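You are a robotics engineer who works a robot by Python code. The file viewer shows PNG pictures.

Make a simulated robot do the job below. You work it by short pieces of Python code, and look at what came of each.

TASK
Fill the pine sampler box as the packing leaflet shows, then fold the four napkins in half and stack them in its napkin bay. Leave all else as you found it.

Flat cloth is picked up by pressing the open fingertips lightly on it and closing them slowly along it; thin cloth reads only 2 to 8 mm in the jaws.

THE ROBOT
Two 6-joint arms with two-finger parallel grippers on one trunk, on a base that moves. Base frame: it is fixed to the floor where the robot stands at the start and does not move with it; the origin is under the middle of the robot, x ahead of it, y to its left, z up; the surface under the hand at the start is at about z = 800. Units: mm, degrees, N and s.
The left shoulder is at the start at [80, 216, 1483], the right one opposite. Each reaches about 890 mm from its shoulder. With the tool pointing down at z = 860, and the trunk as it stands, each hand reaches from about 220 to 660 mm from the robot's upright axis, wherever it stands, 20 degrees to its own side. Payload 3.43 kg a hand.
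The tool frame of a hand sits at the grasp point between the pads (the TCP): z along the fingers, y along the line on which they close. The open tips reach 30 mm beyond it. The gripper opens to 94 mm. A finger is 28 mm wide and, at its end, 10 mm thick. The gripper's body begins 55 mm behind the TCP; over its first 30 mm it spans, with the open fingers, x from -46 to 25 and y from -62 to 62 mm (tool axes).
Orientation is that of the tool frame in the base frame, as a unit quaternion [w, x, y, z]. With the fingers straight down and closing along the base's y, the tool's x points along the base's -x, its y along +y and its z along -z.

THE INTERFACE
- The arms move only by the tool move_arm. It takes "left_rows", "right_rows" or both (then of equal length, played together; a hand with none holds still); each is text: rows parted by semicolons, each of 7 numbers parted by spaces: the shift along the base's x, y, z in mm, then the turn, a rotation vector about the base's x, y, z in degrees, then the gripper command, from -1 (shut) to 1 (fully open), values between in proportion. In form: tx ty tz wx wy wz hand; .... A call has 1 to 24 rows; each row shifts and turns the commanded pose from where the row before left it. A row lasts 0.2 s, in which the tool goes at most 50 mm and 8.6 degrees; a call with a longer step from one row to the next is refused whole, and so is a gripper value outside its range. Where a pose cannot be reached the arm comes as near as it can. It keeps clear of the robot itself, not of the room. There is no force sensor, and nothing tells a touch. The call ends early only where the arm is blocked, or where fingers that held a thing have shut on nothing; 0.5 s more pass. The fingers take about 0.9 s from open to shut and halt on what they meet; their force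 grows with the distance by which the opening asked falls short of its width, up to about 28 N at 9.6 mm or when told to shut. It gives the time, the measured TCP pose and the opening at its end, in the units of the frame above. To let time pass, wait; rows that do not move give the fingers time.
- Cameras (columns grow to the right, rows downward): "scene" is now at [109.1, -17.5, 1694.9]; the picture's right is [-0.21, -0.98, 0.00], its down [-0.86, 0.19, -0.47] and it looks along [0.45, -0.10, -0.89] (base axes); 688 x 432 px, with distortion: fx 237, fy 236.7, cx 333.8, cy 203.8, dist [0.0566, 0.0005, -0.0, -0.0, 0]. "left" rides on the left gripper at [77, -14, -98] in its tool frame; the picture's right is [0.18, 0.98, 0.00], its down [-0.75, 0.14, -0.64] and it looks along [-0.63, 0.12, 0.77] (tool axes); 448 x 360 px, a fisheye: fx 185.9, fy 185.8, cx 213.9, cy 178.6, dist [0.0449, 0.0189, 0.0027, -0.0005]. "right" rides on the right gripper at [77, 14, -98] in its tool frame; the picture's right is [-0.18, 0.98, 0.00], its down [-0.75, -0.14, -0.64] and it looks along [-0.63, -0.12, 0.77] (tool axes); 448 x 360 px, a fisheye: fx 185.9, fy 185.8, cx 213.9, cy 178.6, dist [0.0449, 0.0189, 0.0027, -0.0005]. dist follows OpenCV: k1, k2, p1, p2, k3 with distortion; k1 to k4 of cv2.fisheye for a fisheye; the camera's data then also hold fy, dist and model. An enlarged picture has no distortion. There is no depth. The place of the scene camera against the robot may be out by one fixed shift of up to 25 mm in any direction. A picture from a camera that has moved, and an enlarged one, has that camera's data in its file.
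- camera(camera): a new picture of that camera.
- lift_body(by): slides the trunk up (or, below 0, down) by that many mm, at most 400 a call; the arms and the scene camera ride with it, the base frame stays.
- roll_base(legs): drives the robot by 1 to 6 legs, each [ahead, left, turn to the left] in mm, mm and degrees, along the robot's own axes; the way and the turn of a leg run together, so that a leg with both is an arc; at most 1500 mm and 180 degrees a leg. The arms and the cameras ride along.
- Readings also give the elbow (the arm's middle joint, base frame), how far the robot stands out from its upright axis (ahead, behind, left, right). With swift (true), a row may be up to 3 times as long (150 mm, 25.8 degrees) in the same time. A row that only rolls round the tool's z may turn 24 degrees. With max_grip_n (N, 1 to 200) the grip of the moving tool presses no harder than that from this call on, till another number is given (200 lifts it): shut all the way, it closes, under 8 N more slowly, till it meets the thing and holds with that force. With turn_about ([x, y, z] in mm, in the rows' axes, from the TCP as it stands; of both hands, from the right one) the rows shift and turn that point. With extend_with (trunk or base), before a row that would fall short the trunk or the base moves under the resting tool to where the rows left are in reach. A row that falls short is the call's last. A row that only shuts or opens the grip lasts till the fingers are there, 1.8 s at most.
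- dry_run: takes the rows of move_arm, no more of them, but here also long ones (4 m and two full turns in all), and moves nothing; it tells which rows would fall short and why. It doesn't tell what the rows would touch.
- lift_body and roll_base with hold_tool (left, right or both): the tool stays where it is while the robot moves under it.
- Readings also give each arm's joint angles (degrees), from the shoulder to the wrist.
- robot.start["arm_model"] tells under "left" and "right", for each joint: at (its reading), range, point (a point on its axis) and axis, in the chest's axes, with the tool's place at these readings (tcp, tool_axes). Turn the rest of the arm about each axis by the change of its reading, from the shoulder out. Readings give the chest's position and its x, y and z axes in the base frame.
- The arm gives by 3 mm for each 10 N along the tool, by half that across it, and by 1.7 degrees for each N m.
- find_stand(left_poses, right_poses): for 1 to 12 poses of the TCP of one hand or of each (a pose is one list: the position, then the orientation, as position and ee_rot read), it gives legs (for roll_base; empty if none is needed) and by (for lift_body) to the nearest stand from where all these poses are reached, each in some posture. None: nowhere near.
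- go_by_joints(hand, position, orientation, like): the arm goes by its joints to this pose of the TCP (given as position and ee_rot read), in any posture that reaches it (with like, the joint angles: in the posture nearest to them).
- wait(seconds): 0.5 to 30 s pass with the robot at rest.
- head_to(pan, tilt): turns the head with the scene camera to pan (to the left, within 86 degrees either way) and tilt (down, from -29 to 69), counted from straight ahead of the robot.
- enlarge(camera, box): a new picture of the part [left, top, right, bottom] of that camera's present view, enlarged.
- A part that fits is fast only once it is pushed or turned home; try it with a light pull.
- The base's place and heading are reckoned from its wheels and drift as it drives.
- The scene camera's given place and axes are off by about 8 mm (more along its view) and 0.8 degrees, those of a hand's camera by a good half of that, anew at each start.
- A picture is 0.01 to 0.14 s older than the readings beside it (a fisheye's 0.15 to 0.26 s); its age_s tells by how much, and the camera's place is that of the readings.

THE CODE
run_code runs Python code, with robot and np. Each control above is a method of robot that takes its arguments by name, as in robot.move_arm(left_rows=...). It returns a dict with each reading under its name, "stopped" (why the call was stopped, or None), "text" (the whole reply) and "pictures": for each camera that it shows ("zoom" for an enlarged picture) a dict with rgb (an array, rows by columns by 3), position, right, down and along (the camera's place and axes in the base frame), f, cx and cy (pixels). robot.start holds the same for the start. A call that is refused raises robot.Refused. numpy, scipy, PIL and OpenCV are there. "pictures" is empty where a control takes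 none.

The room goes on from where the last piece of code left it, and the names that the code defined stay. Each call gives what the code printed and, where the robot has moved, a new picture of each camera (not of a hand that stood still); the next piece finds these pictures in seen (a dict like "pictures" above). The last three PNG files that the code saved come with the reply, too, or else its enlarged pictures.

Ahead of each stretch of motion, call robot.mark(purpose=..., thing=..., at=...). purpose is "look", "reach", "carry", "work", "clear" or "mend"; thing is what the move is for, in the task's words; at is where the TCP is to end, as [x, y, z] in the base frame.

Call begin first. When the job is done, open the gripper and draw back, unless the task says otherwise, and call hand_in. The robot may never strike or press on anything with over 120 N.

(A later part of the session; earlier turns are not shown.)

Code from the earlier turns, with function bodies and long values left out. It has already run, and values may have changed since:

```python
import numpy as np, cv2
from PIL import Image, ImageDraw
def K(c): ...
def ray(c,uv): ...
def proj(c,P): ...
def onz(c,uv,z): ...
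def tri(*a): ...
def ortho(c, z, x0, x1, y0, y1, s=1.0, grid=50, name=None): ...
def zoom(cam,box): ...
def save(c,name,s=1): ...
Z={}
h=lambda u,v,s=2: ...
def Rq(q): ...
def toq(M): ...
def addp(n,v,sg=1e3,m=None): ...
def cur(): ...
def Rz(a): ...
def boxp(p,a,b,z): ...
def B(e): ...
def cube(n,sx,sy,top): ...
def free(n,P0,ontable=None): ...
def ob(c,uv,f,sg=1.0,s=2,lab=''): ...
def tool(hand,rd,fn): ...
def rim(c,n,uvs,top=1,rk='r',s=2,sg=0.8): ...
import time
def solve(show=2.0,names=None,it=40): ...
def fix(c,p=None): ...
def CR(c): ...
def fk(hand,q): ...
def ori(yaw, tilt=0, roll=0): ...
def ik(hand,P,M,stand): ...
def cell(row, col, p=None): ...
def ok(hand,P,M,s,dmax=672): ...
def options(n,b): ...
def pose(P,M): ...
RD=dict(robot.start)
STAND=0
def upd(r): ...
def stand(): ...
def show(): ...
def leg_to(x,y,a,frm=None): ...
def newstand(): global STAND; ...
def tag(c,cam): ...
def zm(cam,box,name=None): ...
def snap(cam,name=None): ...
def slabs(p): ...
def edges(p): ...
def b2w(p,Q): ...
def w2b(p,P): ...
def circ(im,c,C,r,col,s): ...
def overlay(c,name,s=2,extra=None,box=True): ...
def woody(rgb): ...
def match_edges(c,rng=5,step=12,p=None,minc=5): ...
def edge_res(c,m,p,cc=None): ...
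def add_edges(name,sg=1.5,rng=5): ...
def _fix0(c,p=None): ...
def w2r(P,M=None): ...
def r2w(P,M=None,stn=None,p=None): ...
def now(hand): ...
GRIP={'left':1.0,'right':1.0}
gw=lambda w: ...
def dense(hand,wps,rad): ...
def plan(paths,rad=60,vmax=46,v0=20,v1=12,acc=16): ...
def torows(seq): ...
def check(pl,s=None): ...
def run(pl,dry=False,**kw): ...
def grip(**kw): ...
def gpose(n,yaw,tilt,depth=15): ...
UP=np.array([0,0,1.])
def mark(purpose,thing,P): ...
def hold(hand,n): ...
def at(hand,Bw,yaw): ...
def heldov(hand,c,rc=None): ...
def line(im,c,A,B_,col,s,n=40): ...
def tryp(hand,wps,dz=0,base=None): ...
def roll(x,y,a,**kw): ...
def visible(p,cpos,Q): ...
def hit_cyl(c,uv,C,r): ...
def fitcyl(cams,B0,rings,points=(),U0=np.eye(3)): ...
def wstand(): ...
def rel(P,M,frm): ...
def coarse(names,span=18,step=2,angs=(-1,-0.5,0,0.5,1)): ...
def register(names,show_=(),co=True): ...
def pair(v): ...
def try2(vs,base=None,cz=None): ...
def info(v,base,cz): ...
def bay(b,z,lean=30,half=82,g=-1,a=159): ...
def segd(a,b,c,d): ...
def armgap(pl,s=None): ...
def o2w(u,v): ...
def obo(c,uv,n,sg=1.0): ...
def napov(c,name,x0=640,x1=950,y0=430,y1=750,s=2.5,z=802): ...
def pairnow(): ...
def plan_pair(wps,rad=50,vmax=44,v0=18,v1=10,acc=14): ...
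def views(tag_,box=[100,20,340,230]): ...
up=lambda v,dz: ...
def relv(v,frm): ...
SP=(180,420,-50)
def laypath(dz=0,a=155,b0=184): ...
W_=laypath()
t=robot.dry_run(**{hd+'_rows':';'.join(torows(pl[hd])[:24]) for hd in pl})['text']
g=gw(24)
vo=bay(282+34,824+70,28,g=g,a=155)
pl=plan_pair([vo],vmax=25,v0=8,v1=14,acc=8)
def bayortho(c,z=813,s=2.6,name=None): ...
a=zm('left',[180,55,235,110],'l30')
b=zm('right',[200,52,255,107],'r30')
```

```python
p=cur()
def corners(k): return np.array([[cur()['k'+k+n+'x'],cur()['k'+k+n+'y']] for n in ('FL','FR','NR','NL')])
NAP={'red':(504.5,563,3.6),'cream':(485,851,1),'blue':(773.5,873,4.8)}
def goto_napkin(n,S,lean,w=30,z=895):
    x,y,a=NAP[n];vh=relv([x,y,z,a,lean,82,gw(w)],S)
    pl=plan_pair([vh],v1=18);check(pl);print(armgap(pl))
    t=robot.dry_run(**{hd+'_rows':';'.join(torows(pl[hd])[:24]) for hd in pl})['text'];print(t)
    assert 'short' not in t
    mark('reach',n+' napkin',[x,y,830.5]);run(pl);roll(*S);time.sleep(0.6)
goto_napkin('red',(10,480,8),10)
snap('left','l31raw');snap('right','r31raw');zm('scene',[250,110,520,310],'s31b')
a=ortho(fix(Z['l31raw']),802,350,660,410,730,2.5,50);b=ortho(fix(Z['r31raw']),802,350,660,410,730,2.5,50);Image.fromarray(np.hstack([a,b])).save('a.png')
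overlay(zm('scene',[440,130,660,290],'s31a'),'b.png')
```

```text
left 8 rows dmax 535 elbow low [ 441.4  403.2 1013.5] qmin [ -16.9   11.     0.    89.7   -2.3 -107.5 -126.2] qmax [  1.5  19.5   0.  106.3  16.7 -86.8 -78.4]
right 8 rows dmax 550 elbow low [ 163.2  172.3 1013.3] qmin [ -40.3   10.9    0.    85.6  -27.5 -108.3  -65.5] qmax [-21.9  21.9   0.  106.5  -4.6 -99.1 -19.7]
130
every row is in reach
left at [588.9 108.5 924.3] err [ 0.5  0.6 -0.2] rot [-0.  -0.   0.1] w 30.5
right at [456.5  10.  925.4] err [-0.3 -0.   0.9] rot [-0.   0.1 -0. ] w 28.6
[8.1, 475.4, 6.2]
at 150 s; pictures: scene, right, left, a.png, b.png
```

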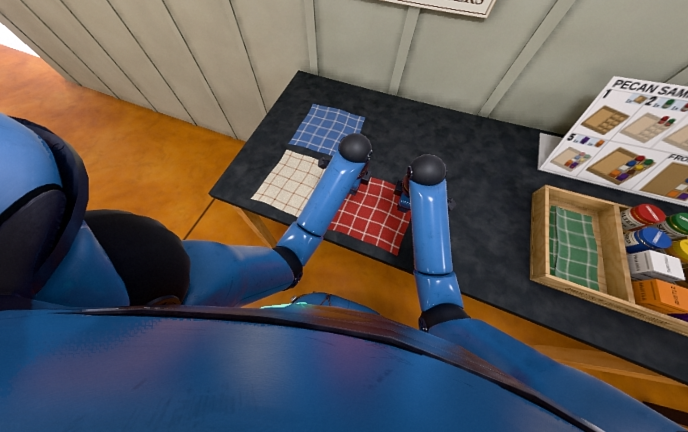

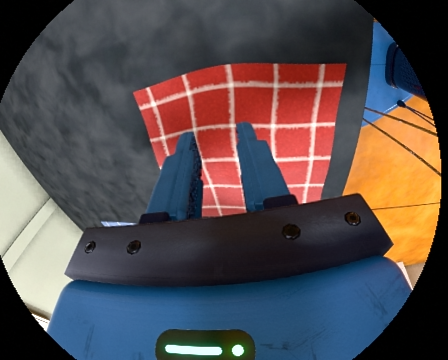

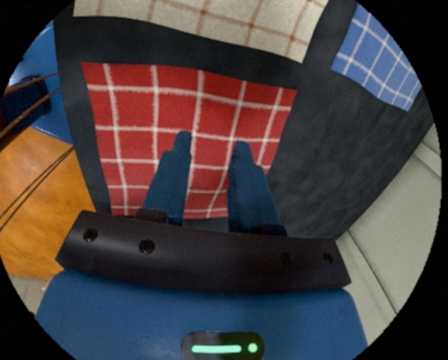

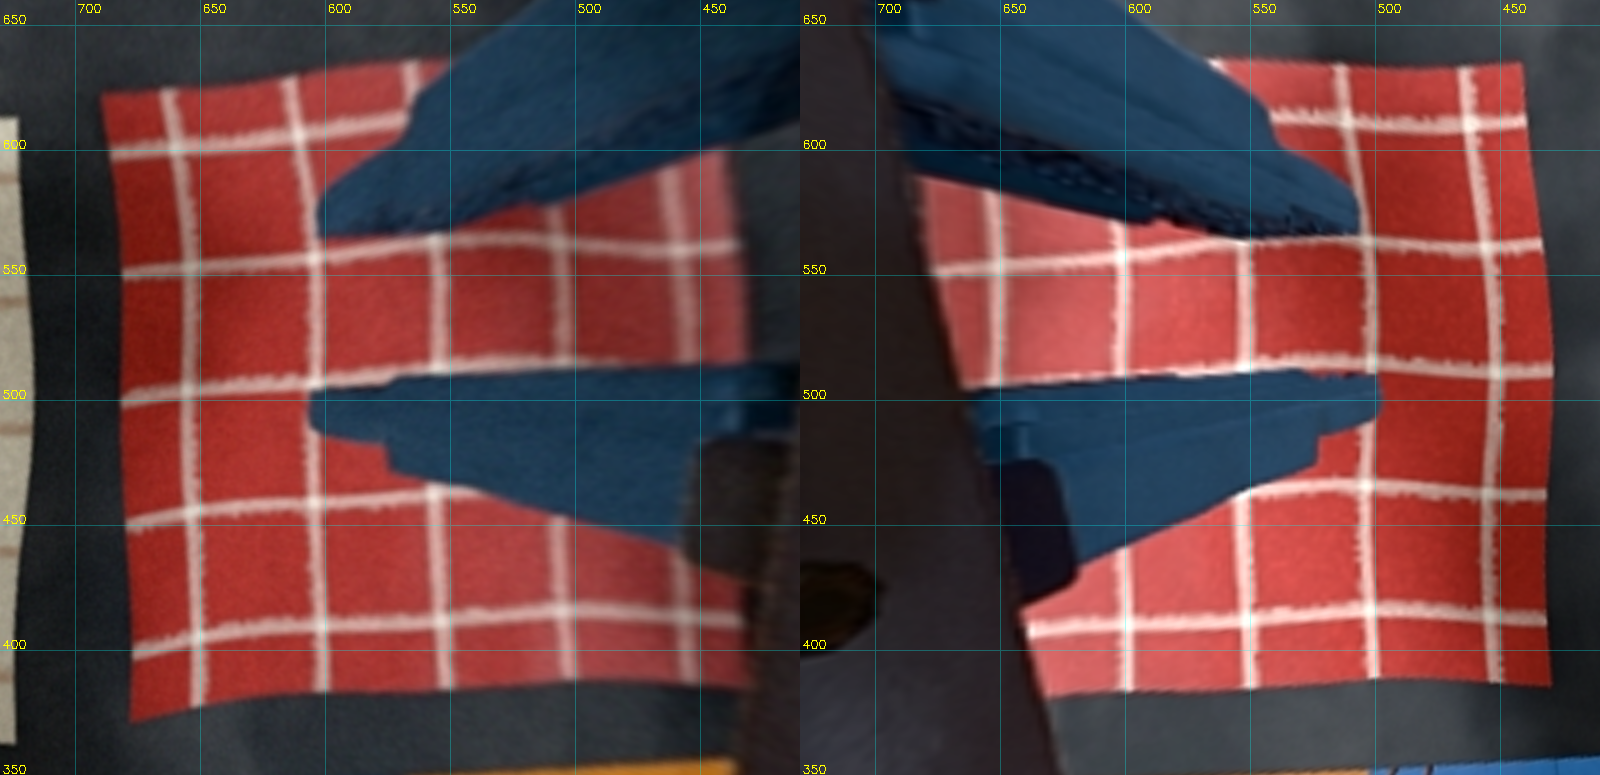

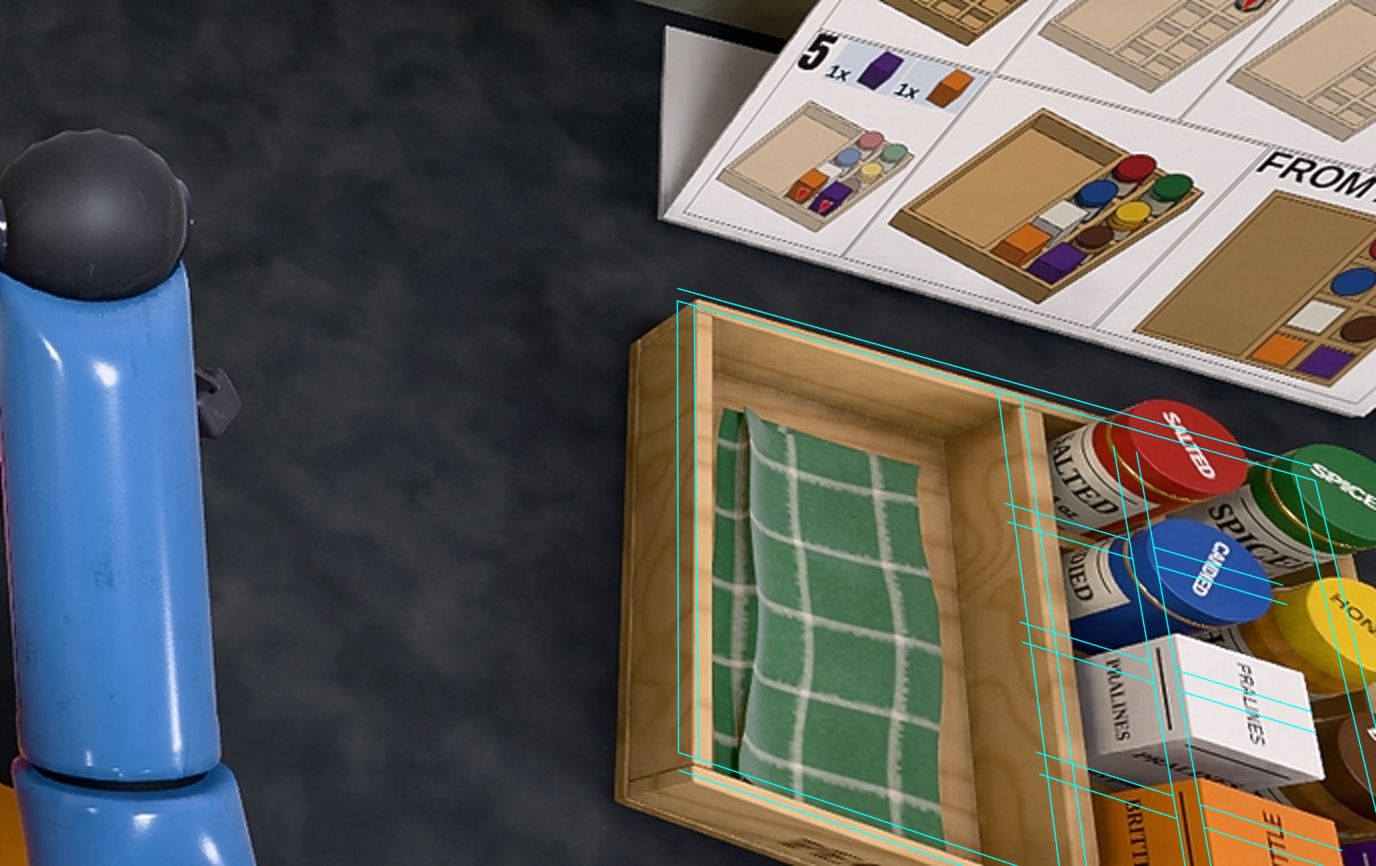

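```python
def reg_keep(v,names):
    P,M=w2r(v[:3],Rz(v[3]));register(names);P,M=r2w(P,M);return [*P,np.degrees(np.arctan2(M[1,0],M[0,0])),*v[4:]]
def pinch(n,v,w=30):
    pl=plan_pair([up(v,30),v],rad=20,v1=3,acc=9);check(pl);run(pl)
    print('contact z',RD['left_position'][2],RD['right_position'][2])
    mark('work',n+' napkin',np.array(v[:3])+30*UP)
    rows=';'.join(f'0 0 0.001 0 0 0 {gw(x):.3f}' for x in np.arange(w-7,13,-7))+';0 0 0 0 0 0 -1'
    r=upd(robot.move_arm(left_rows=rows,right_rows=rows));GRIP.update(left=-1,right=-1)
    print(RD['left_gripper_width'],RD['right_gripper_width'],RD['left_position'],RD['right_position']);time.sleep(0.4)
    a=zm('left',[175,70,265,160]);b=zm('right',[168,62,258,152])
    Image.fromarray(cv2.resize(np.hstack([a['rgb'],b['rgb']]),None,fx=1.7,fy=1.7,interpolation=cv2.INTER_CUBIC)).save('a.png')
    x,y=v[:2];Image.fromarray(np.hstack([ortho(fix(snap(hd)),802,x-155,x+155,y-160,y+160,2.5,50) for hd in ('left','right')])).save('b.png')
v=reg_keep([507.5,555.5,799.2,2.8,0,82,gw(30)],['s31a']);print(v)
pinch('red',v)
```

```text
coarse 4248 -4.0 -2.0 1
s31a 117 rms 0.6
it 1 rms 0.7029961428515615 extra 0.3988379081278563 t 2.9891650676727295
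ox=514.86±0.17, oy=-281.62±0.18, yaw=4.31±0.03, zt=800.80±0.44, st8_x=0.39±1.10, st8_y=0.88±1.43, st8_a=1.48±0.12
s31a 117 rms 0.28
it 1 rms 0.70296688998755 extra 0.3989889603983594 t 3.0734150409698486
ox=514.86±0.17, oy=-281.62±0.18, yaw=4.31±0.03, zt=800.80±0.44, st8_x=0.30±1.10, st8_y=0.79±1.43, st8_a=1.49±0.12
[np.float64(504.45360687685144), np.float64(562.4517317541145), np.float64(799.2), np.float64(3.543395385811654), 0, 82, -0.36170212765957444]
left 7 rows dmax 552 elbow low [ 169.5  680.5 1014. ] qmin [ -15.8   11.2    0.    84.9   -2.1 -107.2  -79.2] qmax [-15.   14.4   0.  105.9   0.  -99.2 -79.1]
right 7 rows dmax 553 elbow low [ 207.7  322.6 1015.1] qmin [ -22.4   11.8    0.    84.9   -4.8 -108.1  -65.7] qmax [-20.1  14.4   0.  105.2   0.  -99.1 -65. ]
left at [498.8 643.7 831.2] err [-0.6 -0.6  2. ] rot [ 0.  -0.2 -0.1] w 29.3
right at [508.5 479.8 831.3] err [-1.  -0.8  2.1] rot [ 0.  -0.2 -0.3] w 28.6
contact z 831.2 831.3
0.0 0.0 [502.2, 630.3, 831.2] [507.9, 466.2, 831.2]
at 159 s; pictures: scene, right, left, a.png, b.png
```

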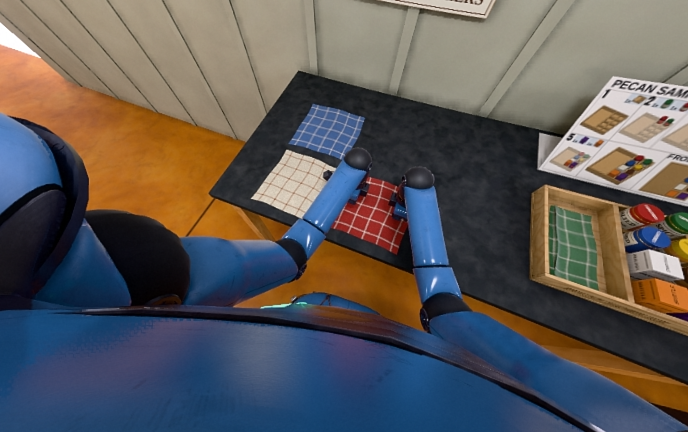

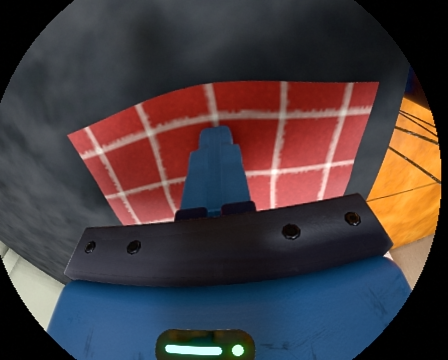

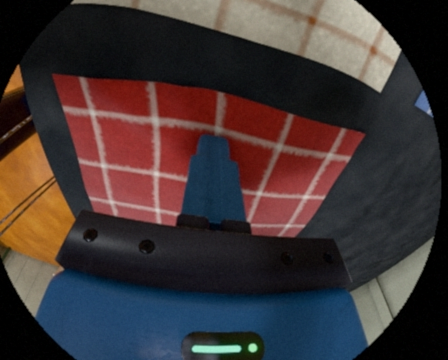

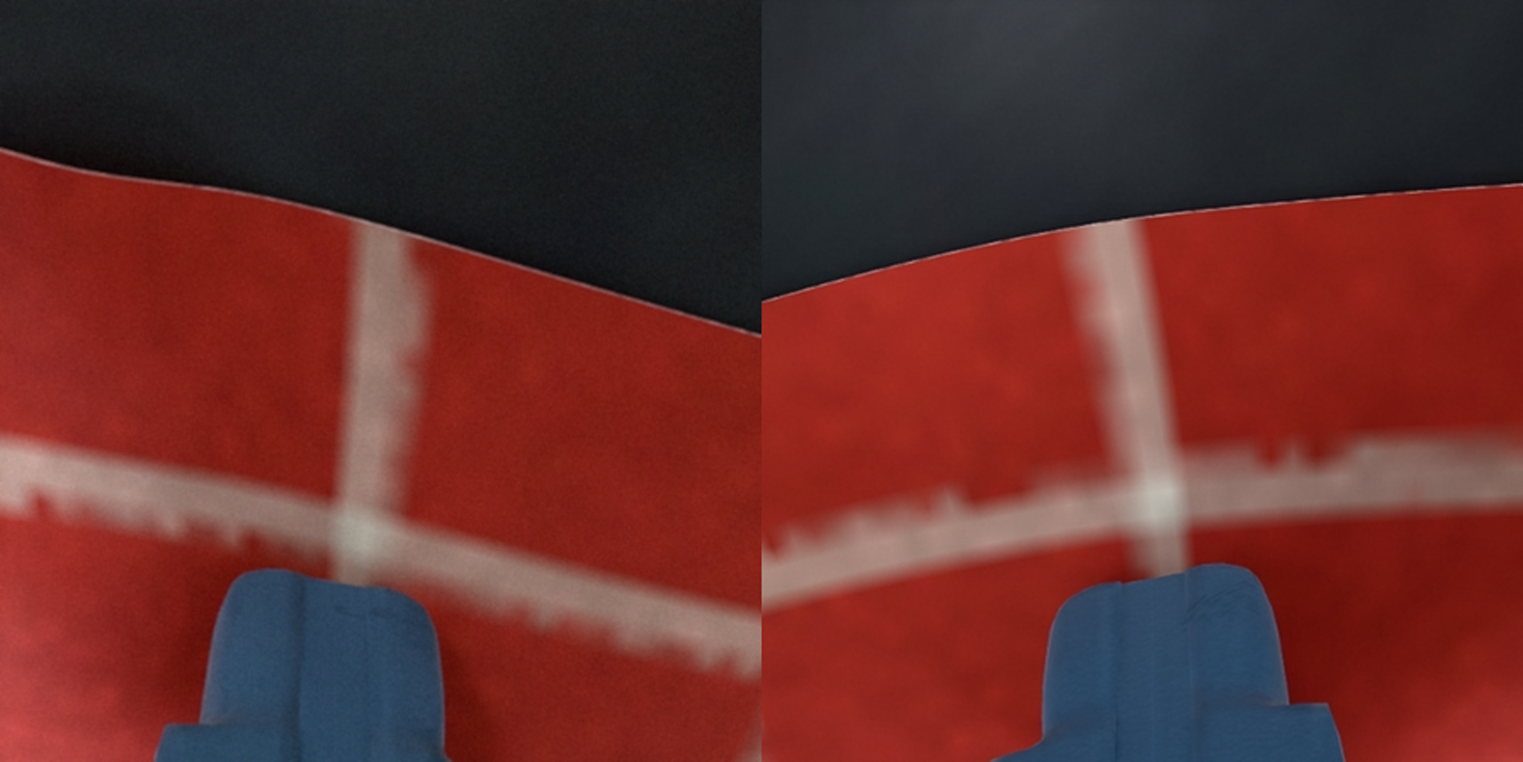

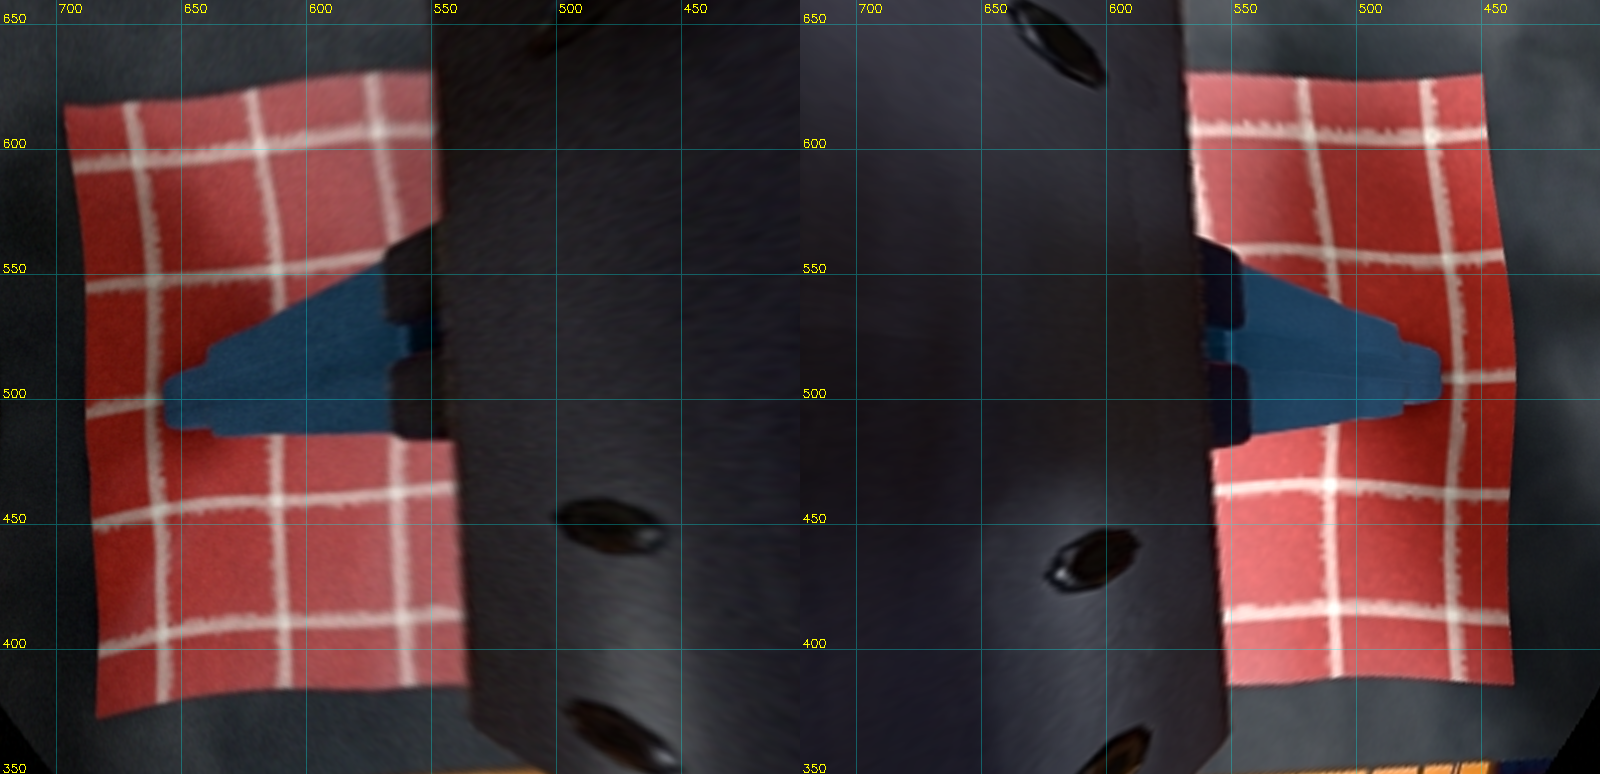

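```python
def close_slow(w=64):
    rows=';'.join(f'0 0 0.001 0 0 0 {gw(x):.3f}' for x in np.arange(w-6,13,-6))+';0 0 0 0 0 0 -1'
    r=upd(robot.move_arm(left_rows=rows,right_rows=rows));GRIP.update(left=-1,right=-1)
    print(RD['left_gripper_width'],RD['right_gripper_width'],RD['left_position'],RD['right_position']);time.sleep(0.4)
    a=zm('left',[175,70,265,160]);b=zm('right',[168,62,258,152])
    Image.fromarray(cv2.resize(np.hstack([a['rgb'],b['rgb']]),None,fx=1.7,fy=1.7,interpolation=cv2.INTER_CUBIC)).save('a.png')
    x,y=np.round(pairnow()[:2]);Image.fromarray(np.hstack([ortho(fix(snap(hd)),802,x-155,x+155,y-160,y+160,2.5,50) for hd in ('left','right')])).save('b.png')
mark('mend','red napkin',np.array(v[:3])+31*UP)
g=gw(64);rows=f'0 0 9 0 0 0 -1;0 0 0 0 0 0 {g:.3f};0 0 -6 0 0 0 {g:.3f};0 0 -3.3 0 0 0 {g:.3f}'
r=upd(robot.move_arm(left_rows=rows,right_rows=rows));print(RD['left_gripper_width'],RD['right_gripper_width'],RD['left_position'],RD['right_position'])
mark('work','red napkin',np.array(v[:3])+31*UP);close_slow()
```

```text
64.1 63.4 [502.7, 630.5, 831.2] [508.5, 466.1, 831.3]
2.4 2.4 [502.2, 629.7, 831.2] [507.6, 467.0, 831.3]
at 170 s; pictures: scene, a.png, b.png
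```

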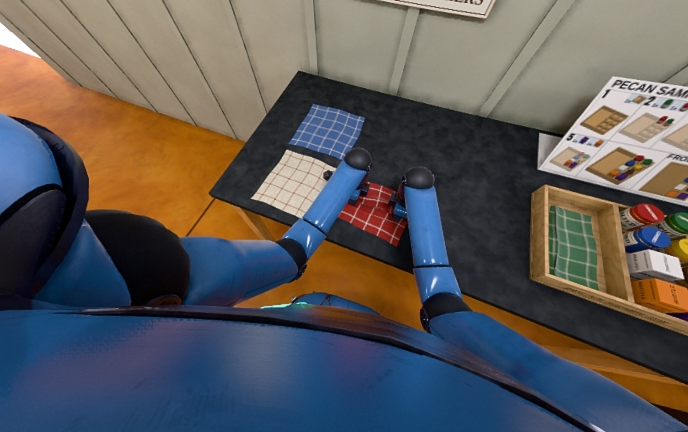

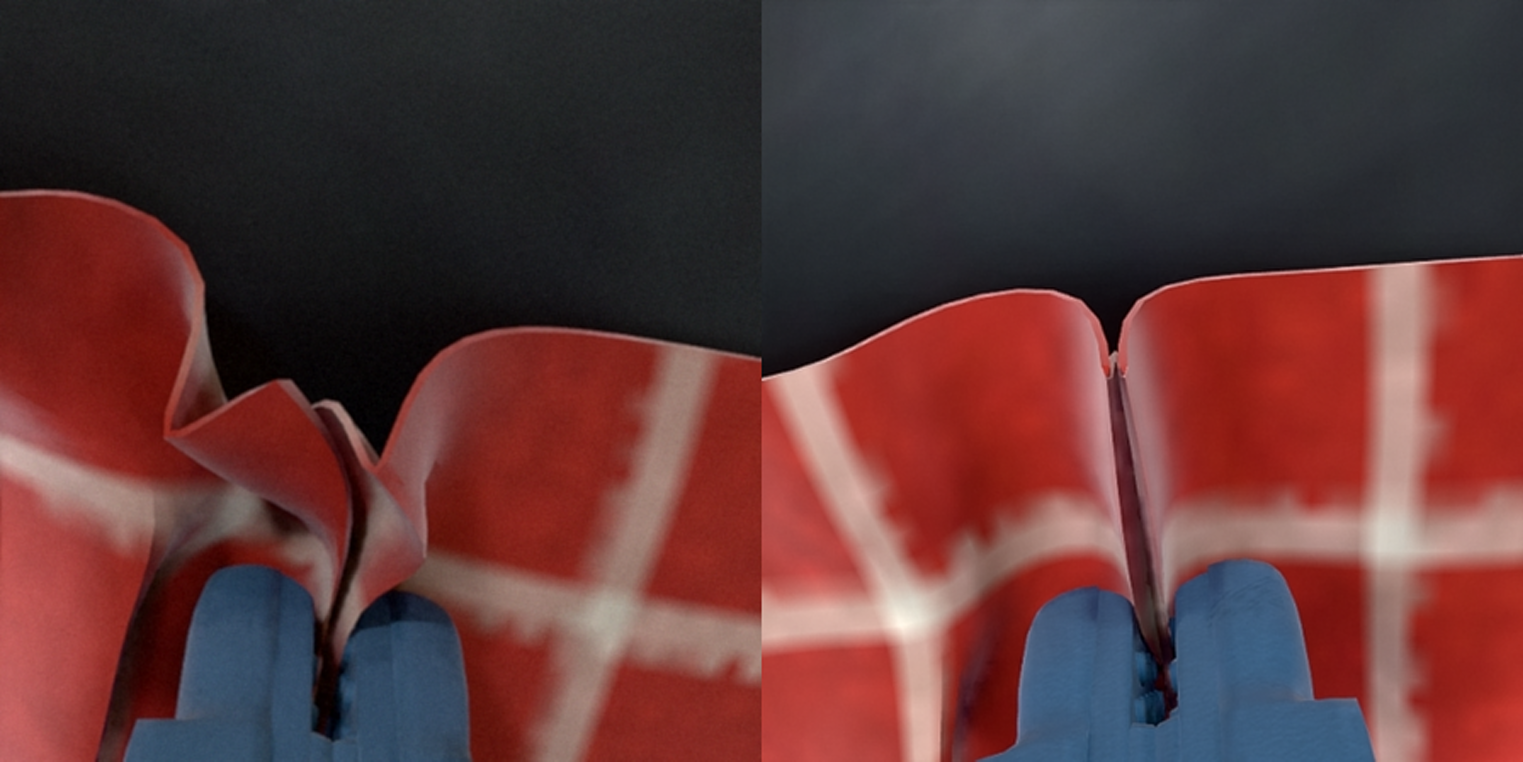

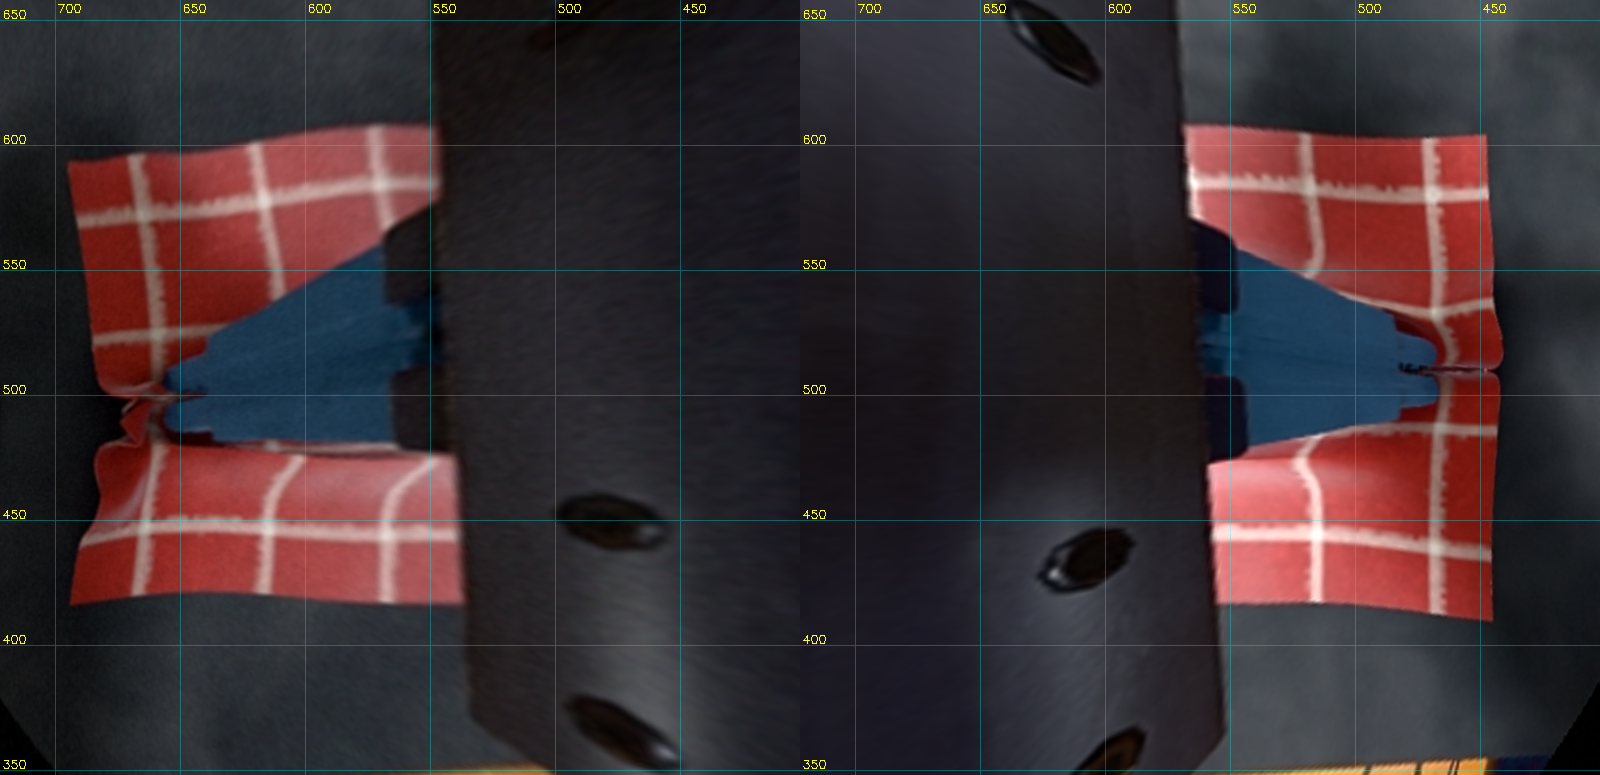

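```python
def lift_and_turn(n,lean0,dz=0):
    v=pairnow();v[2]=803.3;v[4]=0;v[5]=82
    vh=relv(bay(255,987,25,a=152),SP);v1=up(v,118);v1[4]=lean0
    pl=plan_pair([v1,vh],rad=25,vmax=32,v0=10,v1=14,acc=9);check(pl);print(armgap(pl))
    t=robot.dry_run(**{hd+'_rows':';'.join(torows(pl[hd])[:24]) for hd in pl})['text'];print(t)
    assert 'short' not in t
    mark('work',n+' napkin',np.array(vh[:3])+27*UP);run(pl)
    assert min(RD['left_gripper_width'],RD['right_gripper_width'])>0.8
    mark('carry',n+' napkin',np.array(bay(282,850+dz)[:3]));roll(*SP);time.sleep(1.0)
    k=f'{STAND}';snap('left','lp'+k);snap('right','rp'+k);zm('scene',[250,100,480,290],'sp'+k)
    register(['lp'+k,'rp'+k,'sp'+k])
    overlay(Z['sp'+k],'a.png');overlay(zm('left',[140,20,300,180],'lz'+k),'b.png');overlay(zm('right',[140,20,300,180],'rz'+k),'c.png');print(pairnow(),w2b(cur(),pairnow()[:3]))
lift_and_turn('red',16)
```

```text
left 14 rows dmax 550 elbow low [ 156.5  681.7 1010.3] qmin [ -16.5    9.1    0.    85.6   -3.  -105.7 -119.7] qmax [ -1.5  32.7   0.  111.7  13.9 -97.9 -78.7]
right 14 rows dmax 550 elbow low [ 195.4  318.3 1011.3] qmin [ -33.7    9.7    0.    85.7  -24.8 -109.2  -65.9] qmax [-20.1  31.2   0.  111.1   0.2 -99.5 -31.1]
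140
every row is in reach
left at [ 654.2  717.1 1012.9] err [ 0.5  0.5 -1.3] rot [ 0.2  0.1 -0.1] w 2.4
right at [ 578.7  572.1 1013. ] err [ 1.9  0.3 -1.2] rot [-0.2 -0.1 -0.3] w 2.4
[177.7, 417.3, -50.7]
coarse 9786 4.0 0.0 -0.5
lp9 117 rms 0.56
rp9 82 rms 0.52
sp9 94 rms 0.67
it 1 rms 0.7035057509146937 extra 0.39455557653686496 t 3.1684277057647705
ox=514.81±0.17, oy=-281.72±0.17, yaw=4.31±0.03, zt=800.72±0.43, st9_x=3.74±0.78, st9_y=4.15±0.72, st9_a=1.17±0.08
lp9 119 rms 0.41
rp9 82 rms 0.45
sp9 92 rms 0.24
it 1 rms 0.7039052065508902 extra 0.3922544807026501 t 3.3192250728607178
ox=514.80±0.17, oy=-281.72±0.17, yaw=4.31±0.03, zt=800.72±0.43, st9_x=3.66±0.78, st9_y=4.12±0.72, st9_a=1.17±0.08
[653.7  -8.2 985.5 -84.8  25.   82.1  -1. ] [159.  262.4 184.8]
at 177 s; pictures: scene, right, left, a.png, b.png, c.png
```

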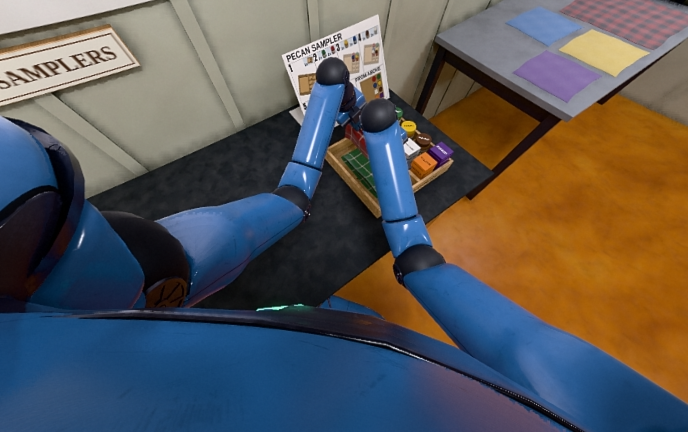

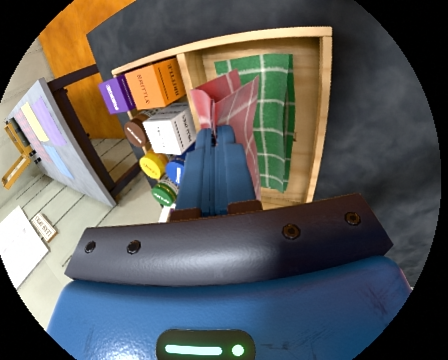

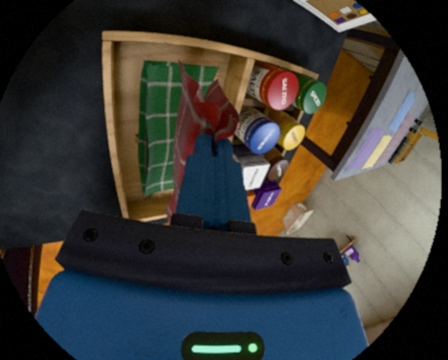

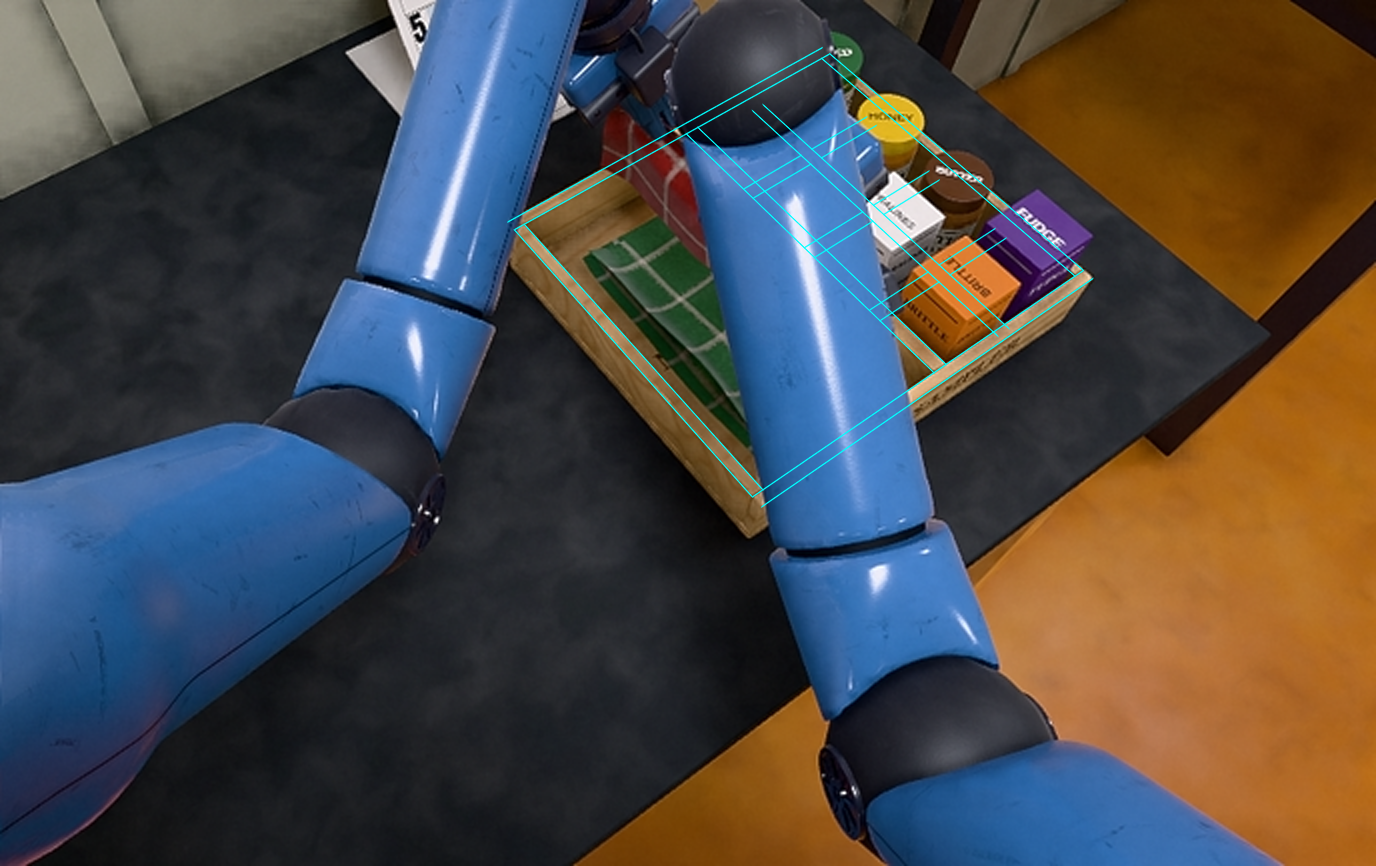

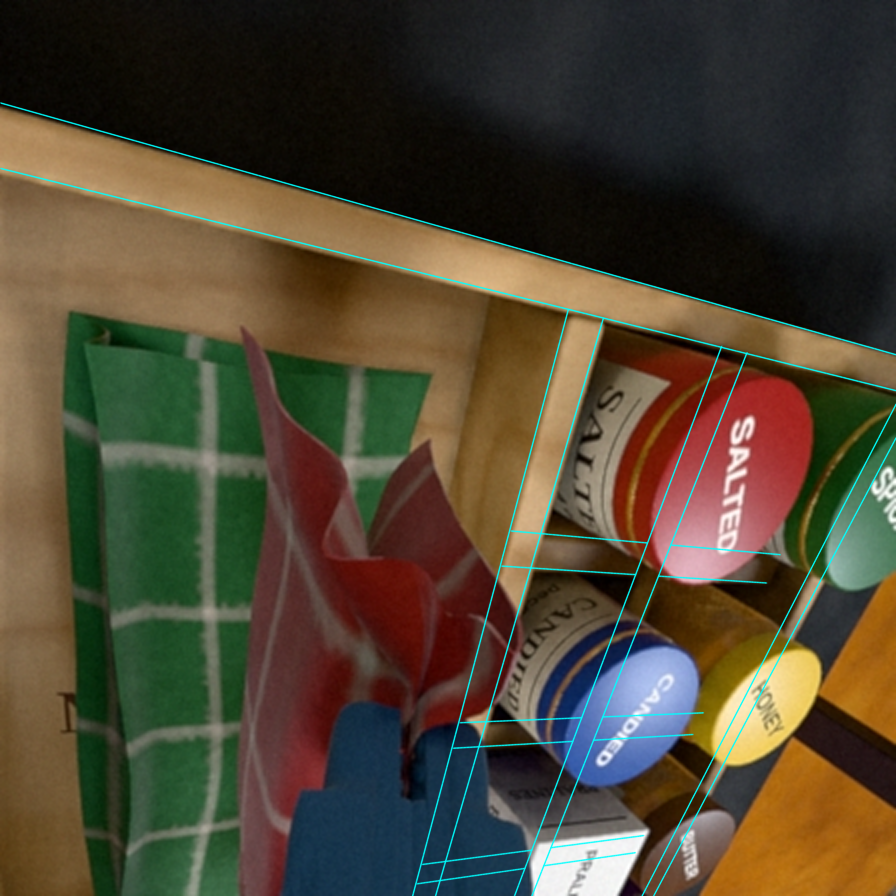

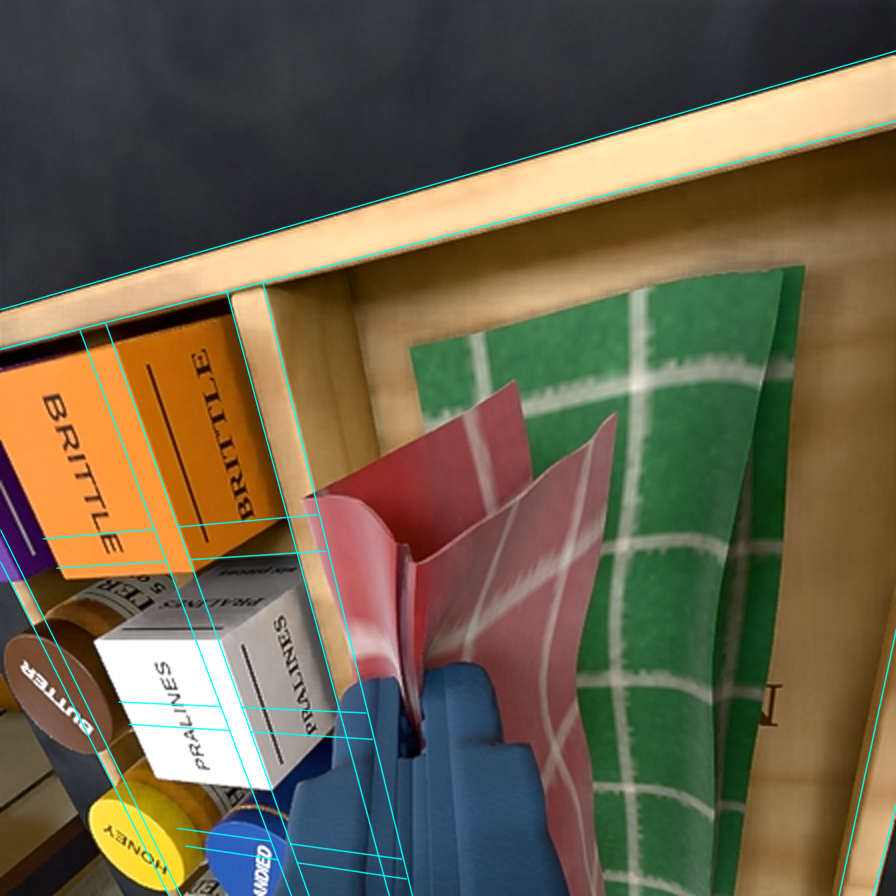

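```python
p=cur()
print(w2b(p,onz(fix(Z['rz9']),[h(515,380),h(617,411)],882)),w2b(p,onz(fix(Z['lz9']),[h(242,325),h(430,439)],882)))
def laypath2(dz,a=157,bend=285,zend=826):
    return [bay(232,945+dz,25,a=a),bay(200,928+dz,25,a=a),bay(180,923+dz,25,a=a),bay(196,909+dz,25,a=a),bay(226,884+dz,25,a=a),bay(258,852+dz,26,a=a),bay(bend,zend,26,a=a)]
def lay(W_):
    pl=plan_pair(W_,rad=[15,12,5,12,12,12],vmax=15,v0=10,v1=6,acc=8);check(pl);print(armgap(pl))
    t=robot.dry_run(**{hd+'_rows':';'.join(torows(pl[hd])[:24]) for hd in pl})['text'];print(t)
    assert 'short' not in t
    run(pl);time.sleep(0.6);views('x',[90,20,350,230])
    c=zm('scene',[310,120,440,230]);save(c,'a.png',2)
lay(laypath2(2))
```

```text
[[ 39.2 245.1  81.3]
 [ 48.5 269.1  81.3]] [[293.  265.6  81.3]
 [276.1 213.9  81.3]]
left 18 rows dmax 628 elbow low [ 510.   353.8 1045.5] qmin [  -5.5   23.7    0.    59.3   12.6  -98.  -128. ] qmax [   0.4   40.9    0.    86.8   15.7  -74.3 -120.1]
right 18 rows dmax 599 elbow low [ 240.1  175.2 1047.9] qmin [ -36.9   24.5    0.    70.2  -25.  -109.2  -31.4] qmax [-26.7  33.1   0.   88.4 -22.3 -86.9 -17.3]
132
every row is in reach
left at [730.6  32.7 852.3] err [-0.1 -0.9 -0.7] rot [0.3 0.2 0. ] w 2.4
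right at [567.9  20.5 852.5] err [ 0.7 -0.7 -0.5] rot [0.1 0.1 0. ] w 2.4
at 181 s; pictures: scene, right, left, h.png, a.png
```

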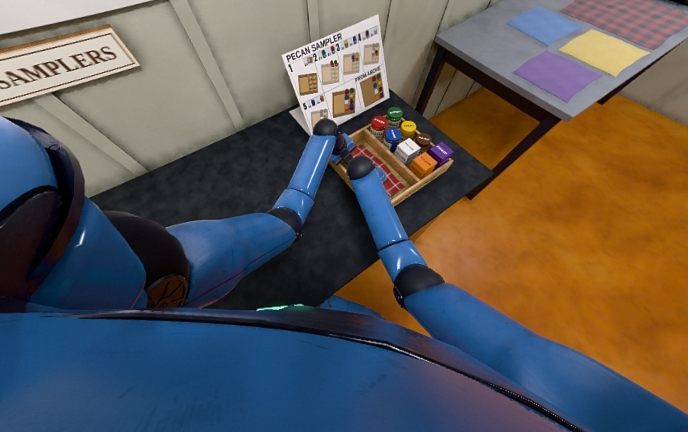

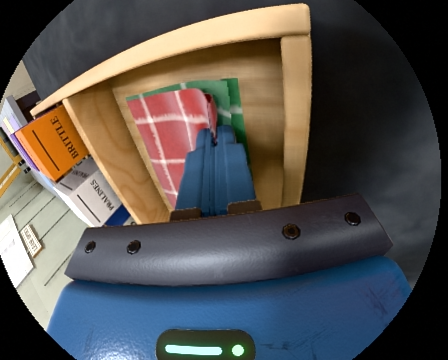

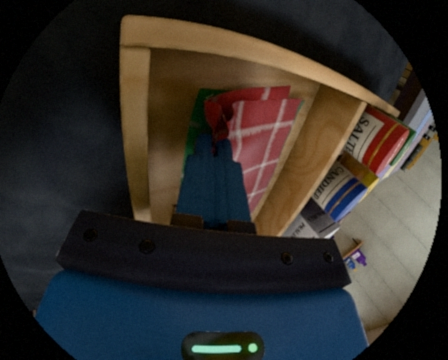

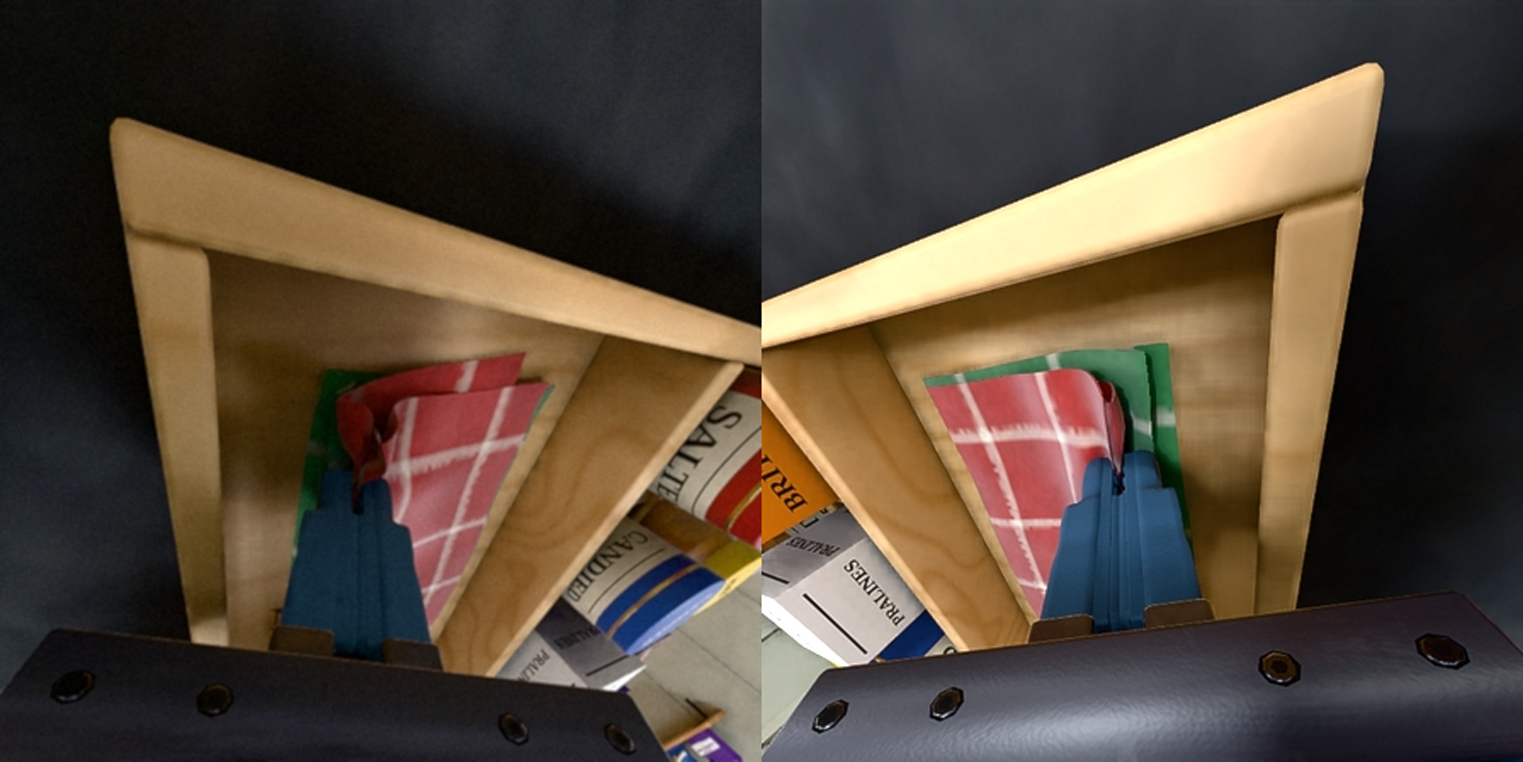

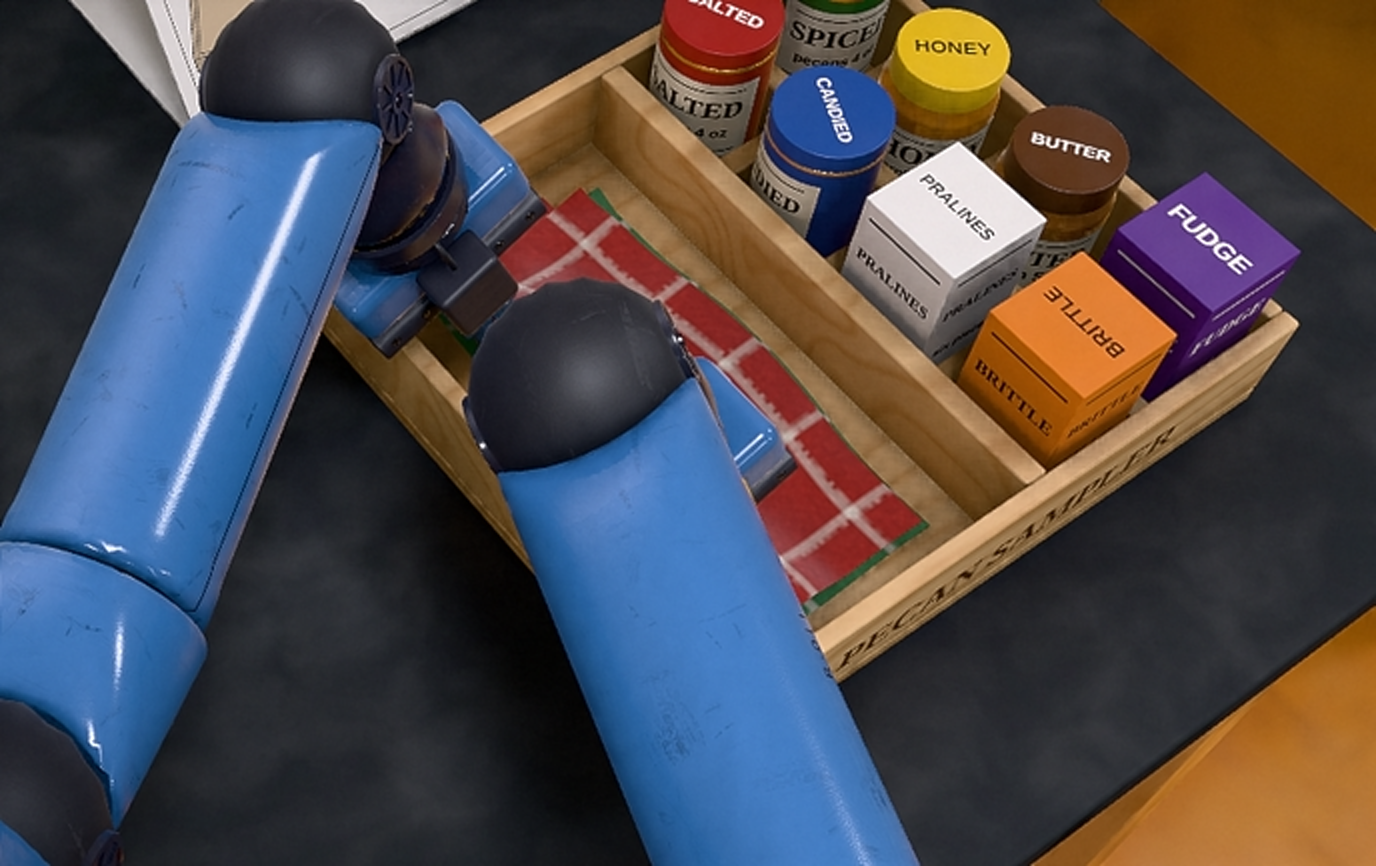

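```python
def release(n):
    v=pairnow();b=w2b(cur(),v[:3]);g=gw(22);vo=bay(b[1]+32,v[2]+70,v[4],g=g,a=b[0])
    mark('clear',n+' napkin',np.array(vo[:3])+26*UP);grip(left=g,right=g)
    pl=plan_pair([vo],vmax=25,v0=8,v1=14,acc=8);run(pl);time.sleep(1.0);views('y',[150,30,280,160])
    Image.fromarray(np.hstack([bayortho(snap('left'),816),bayortho(snap('right'),816)])).save('b.png')
release('red')
```

```text
{'left': 22.3, 'right': 22.3}
left at [728.3  65.3 922.3] err [-0.2  0.7 -0.1] rot [-0.2 -0.4 -0. ] w 22.3
right at [565.7  52.1 923. ] err [ 0.6 -0.2  0.6] rot [-0.1  0.1  0. ] w 22.3
at 184 s; pictures: scene, right, left, h.png, b.png
```

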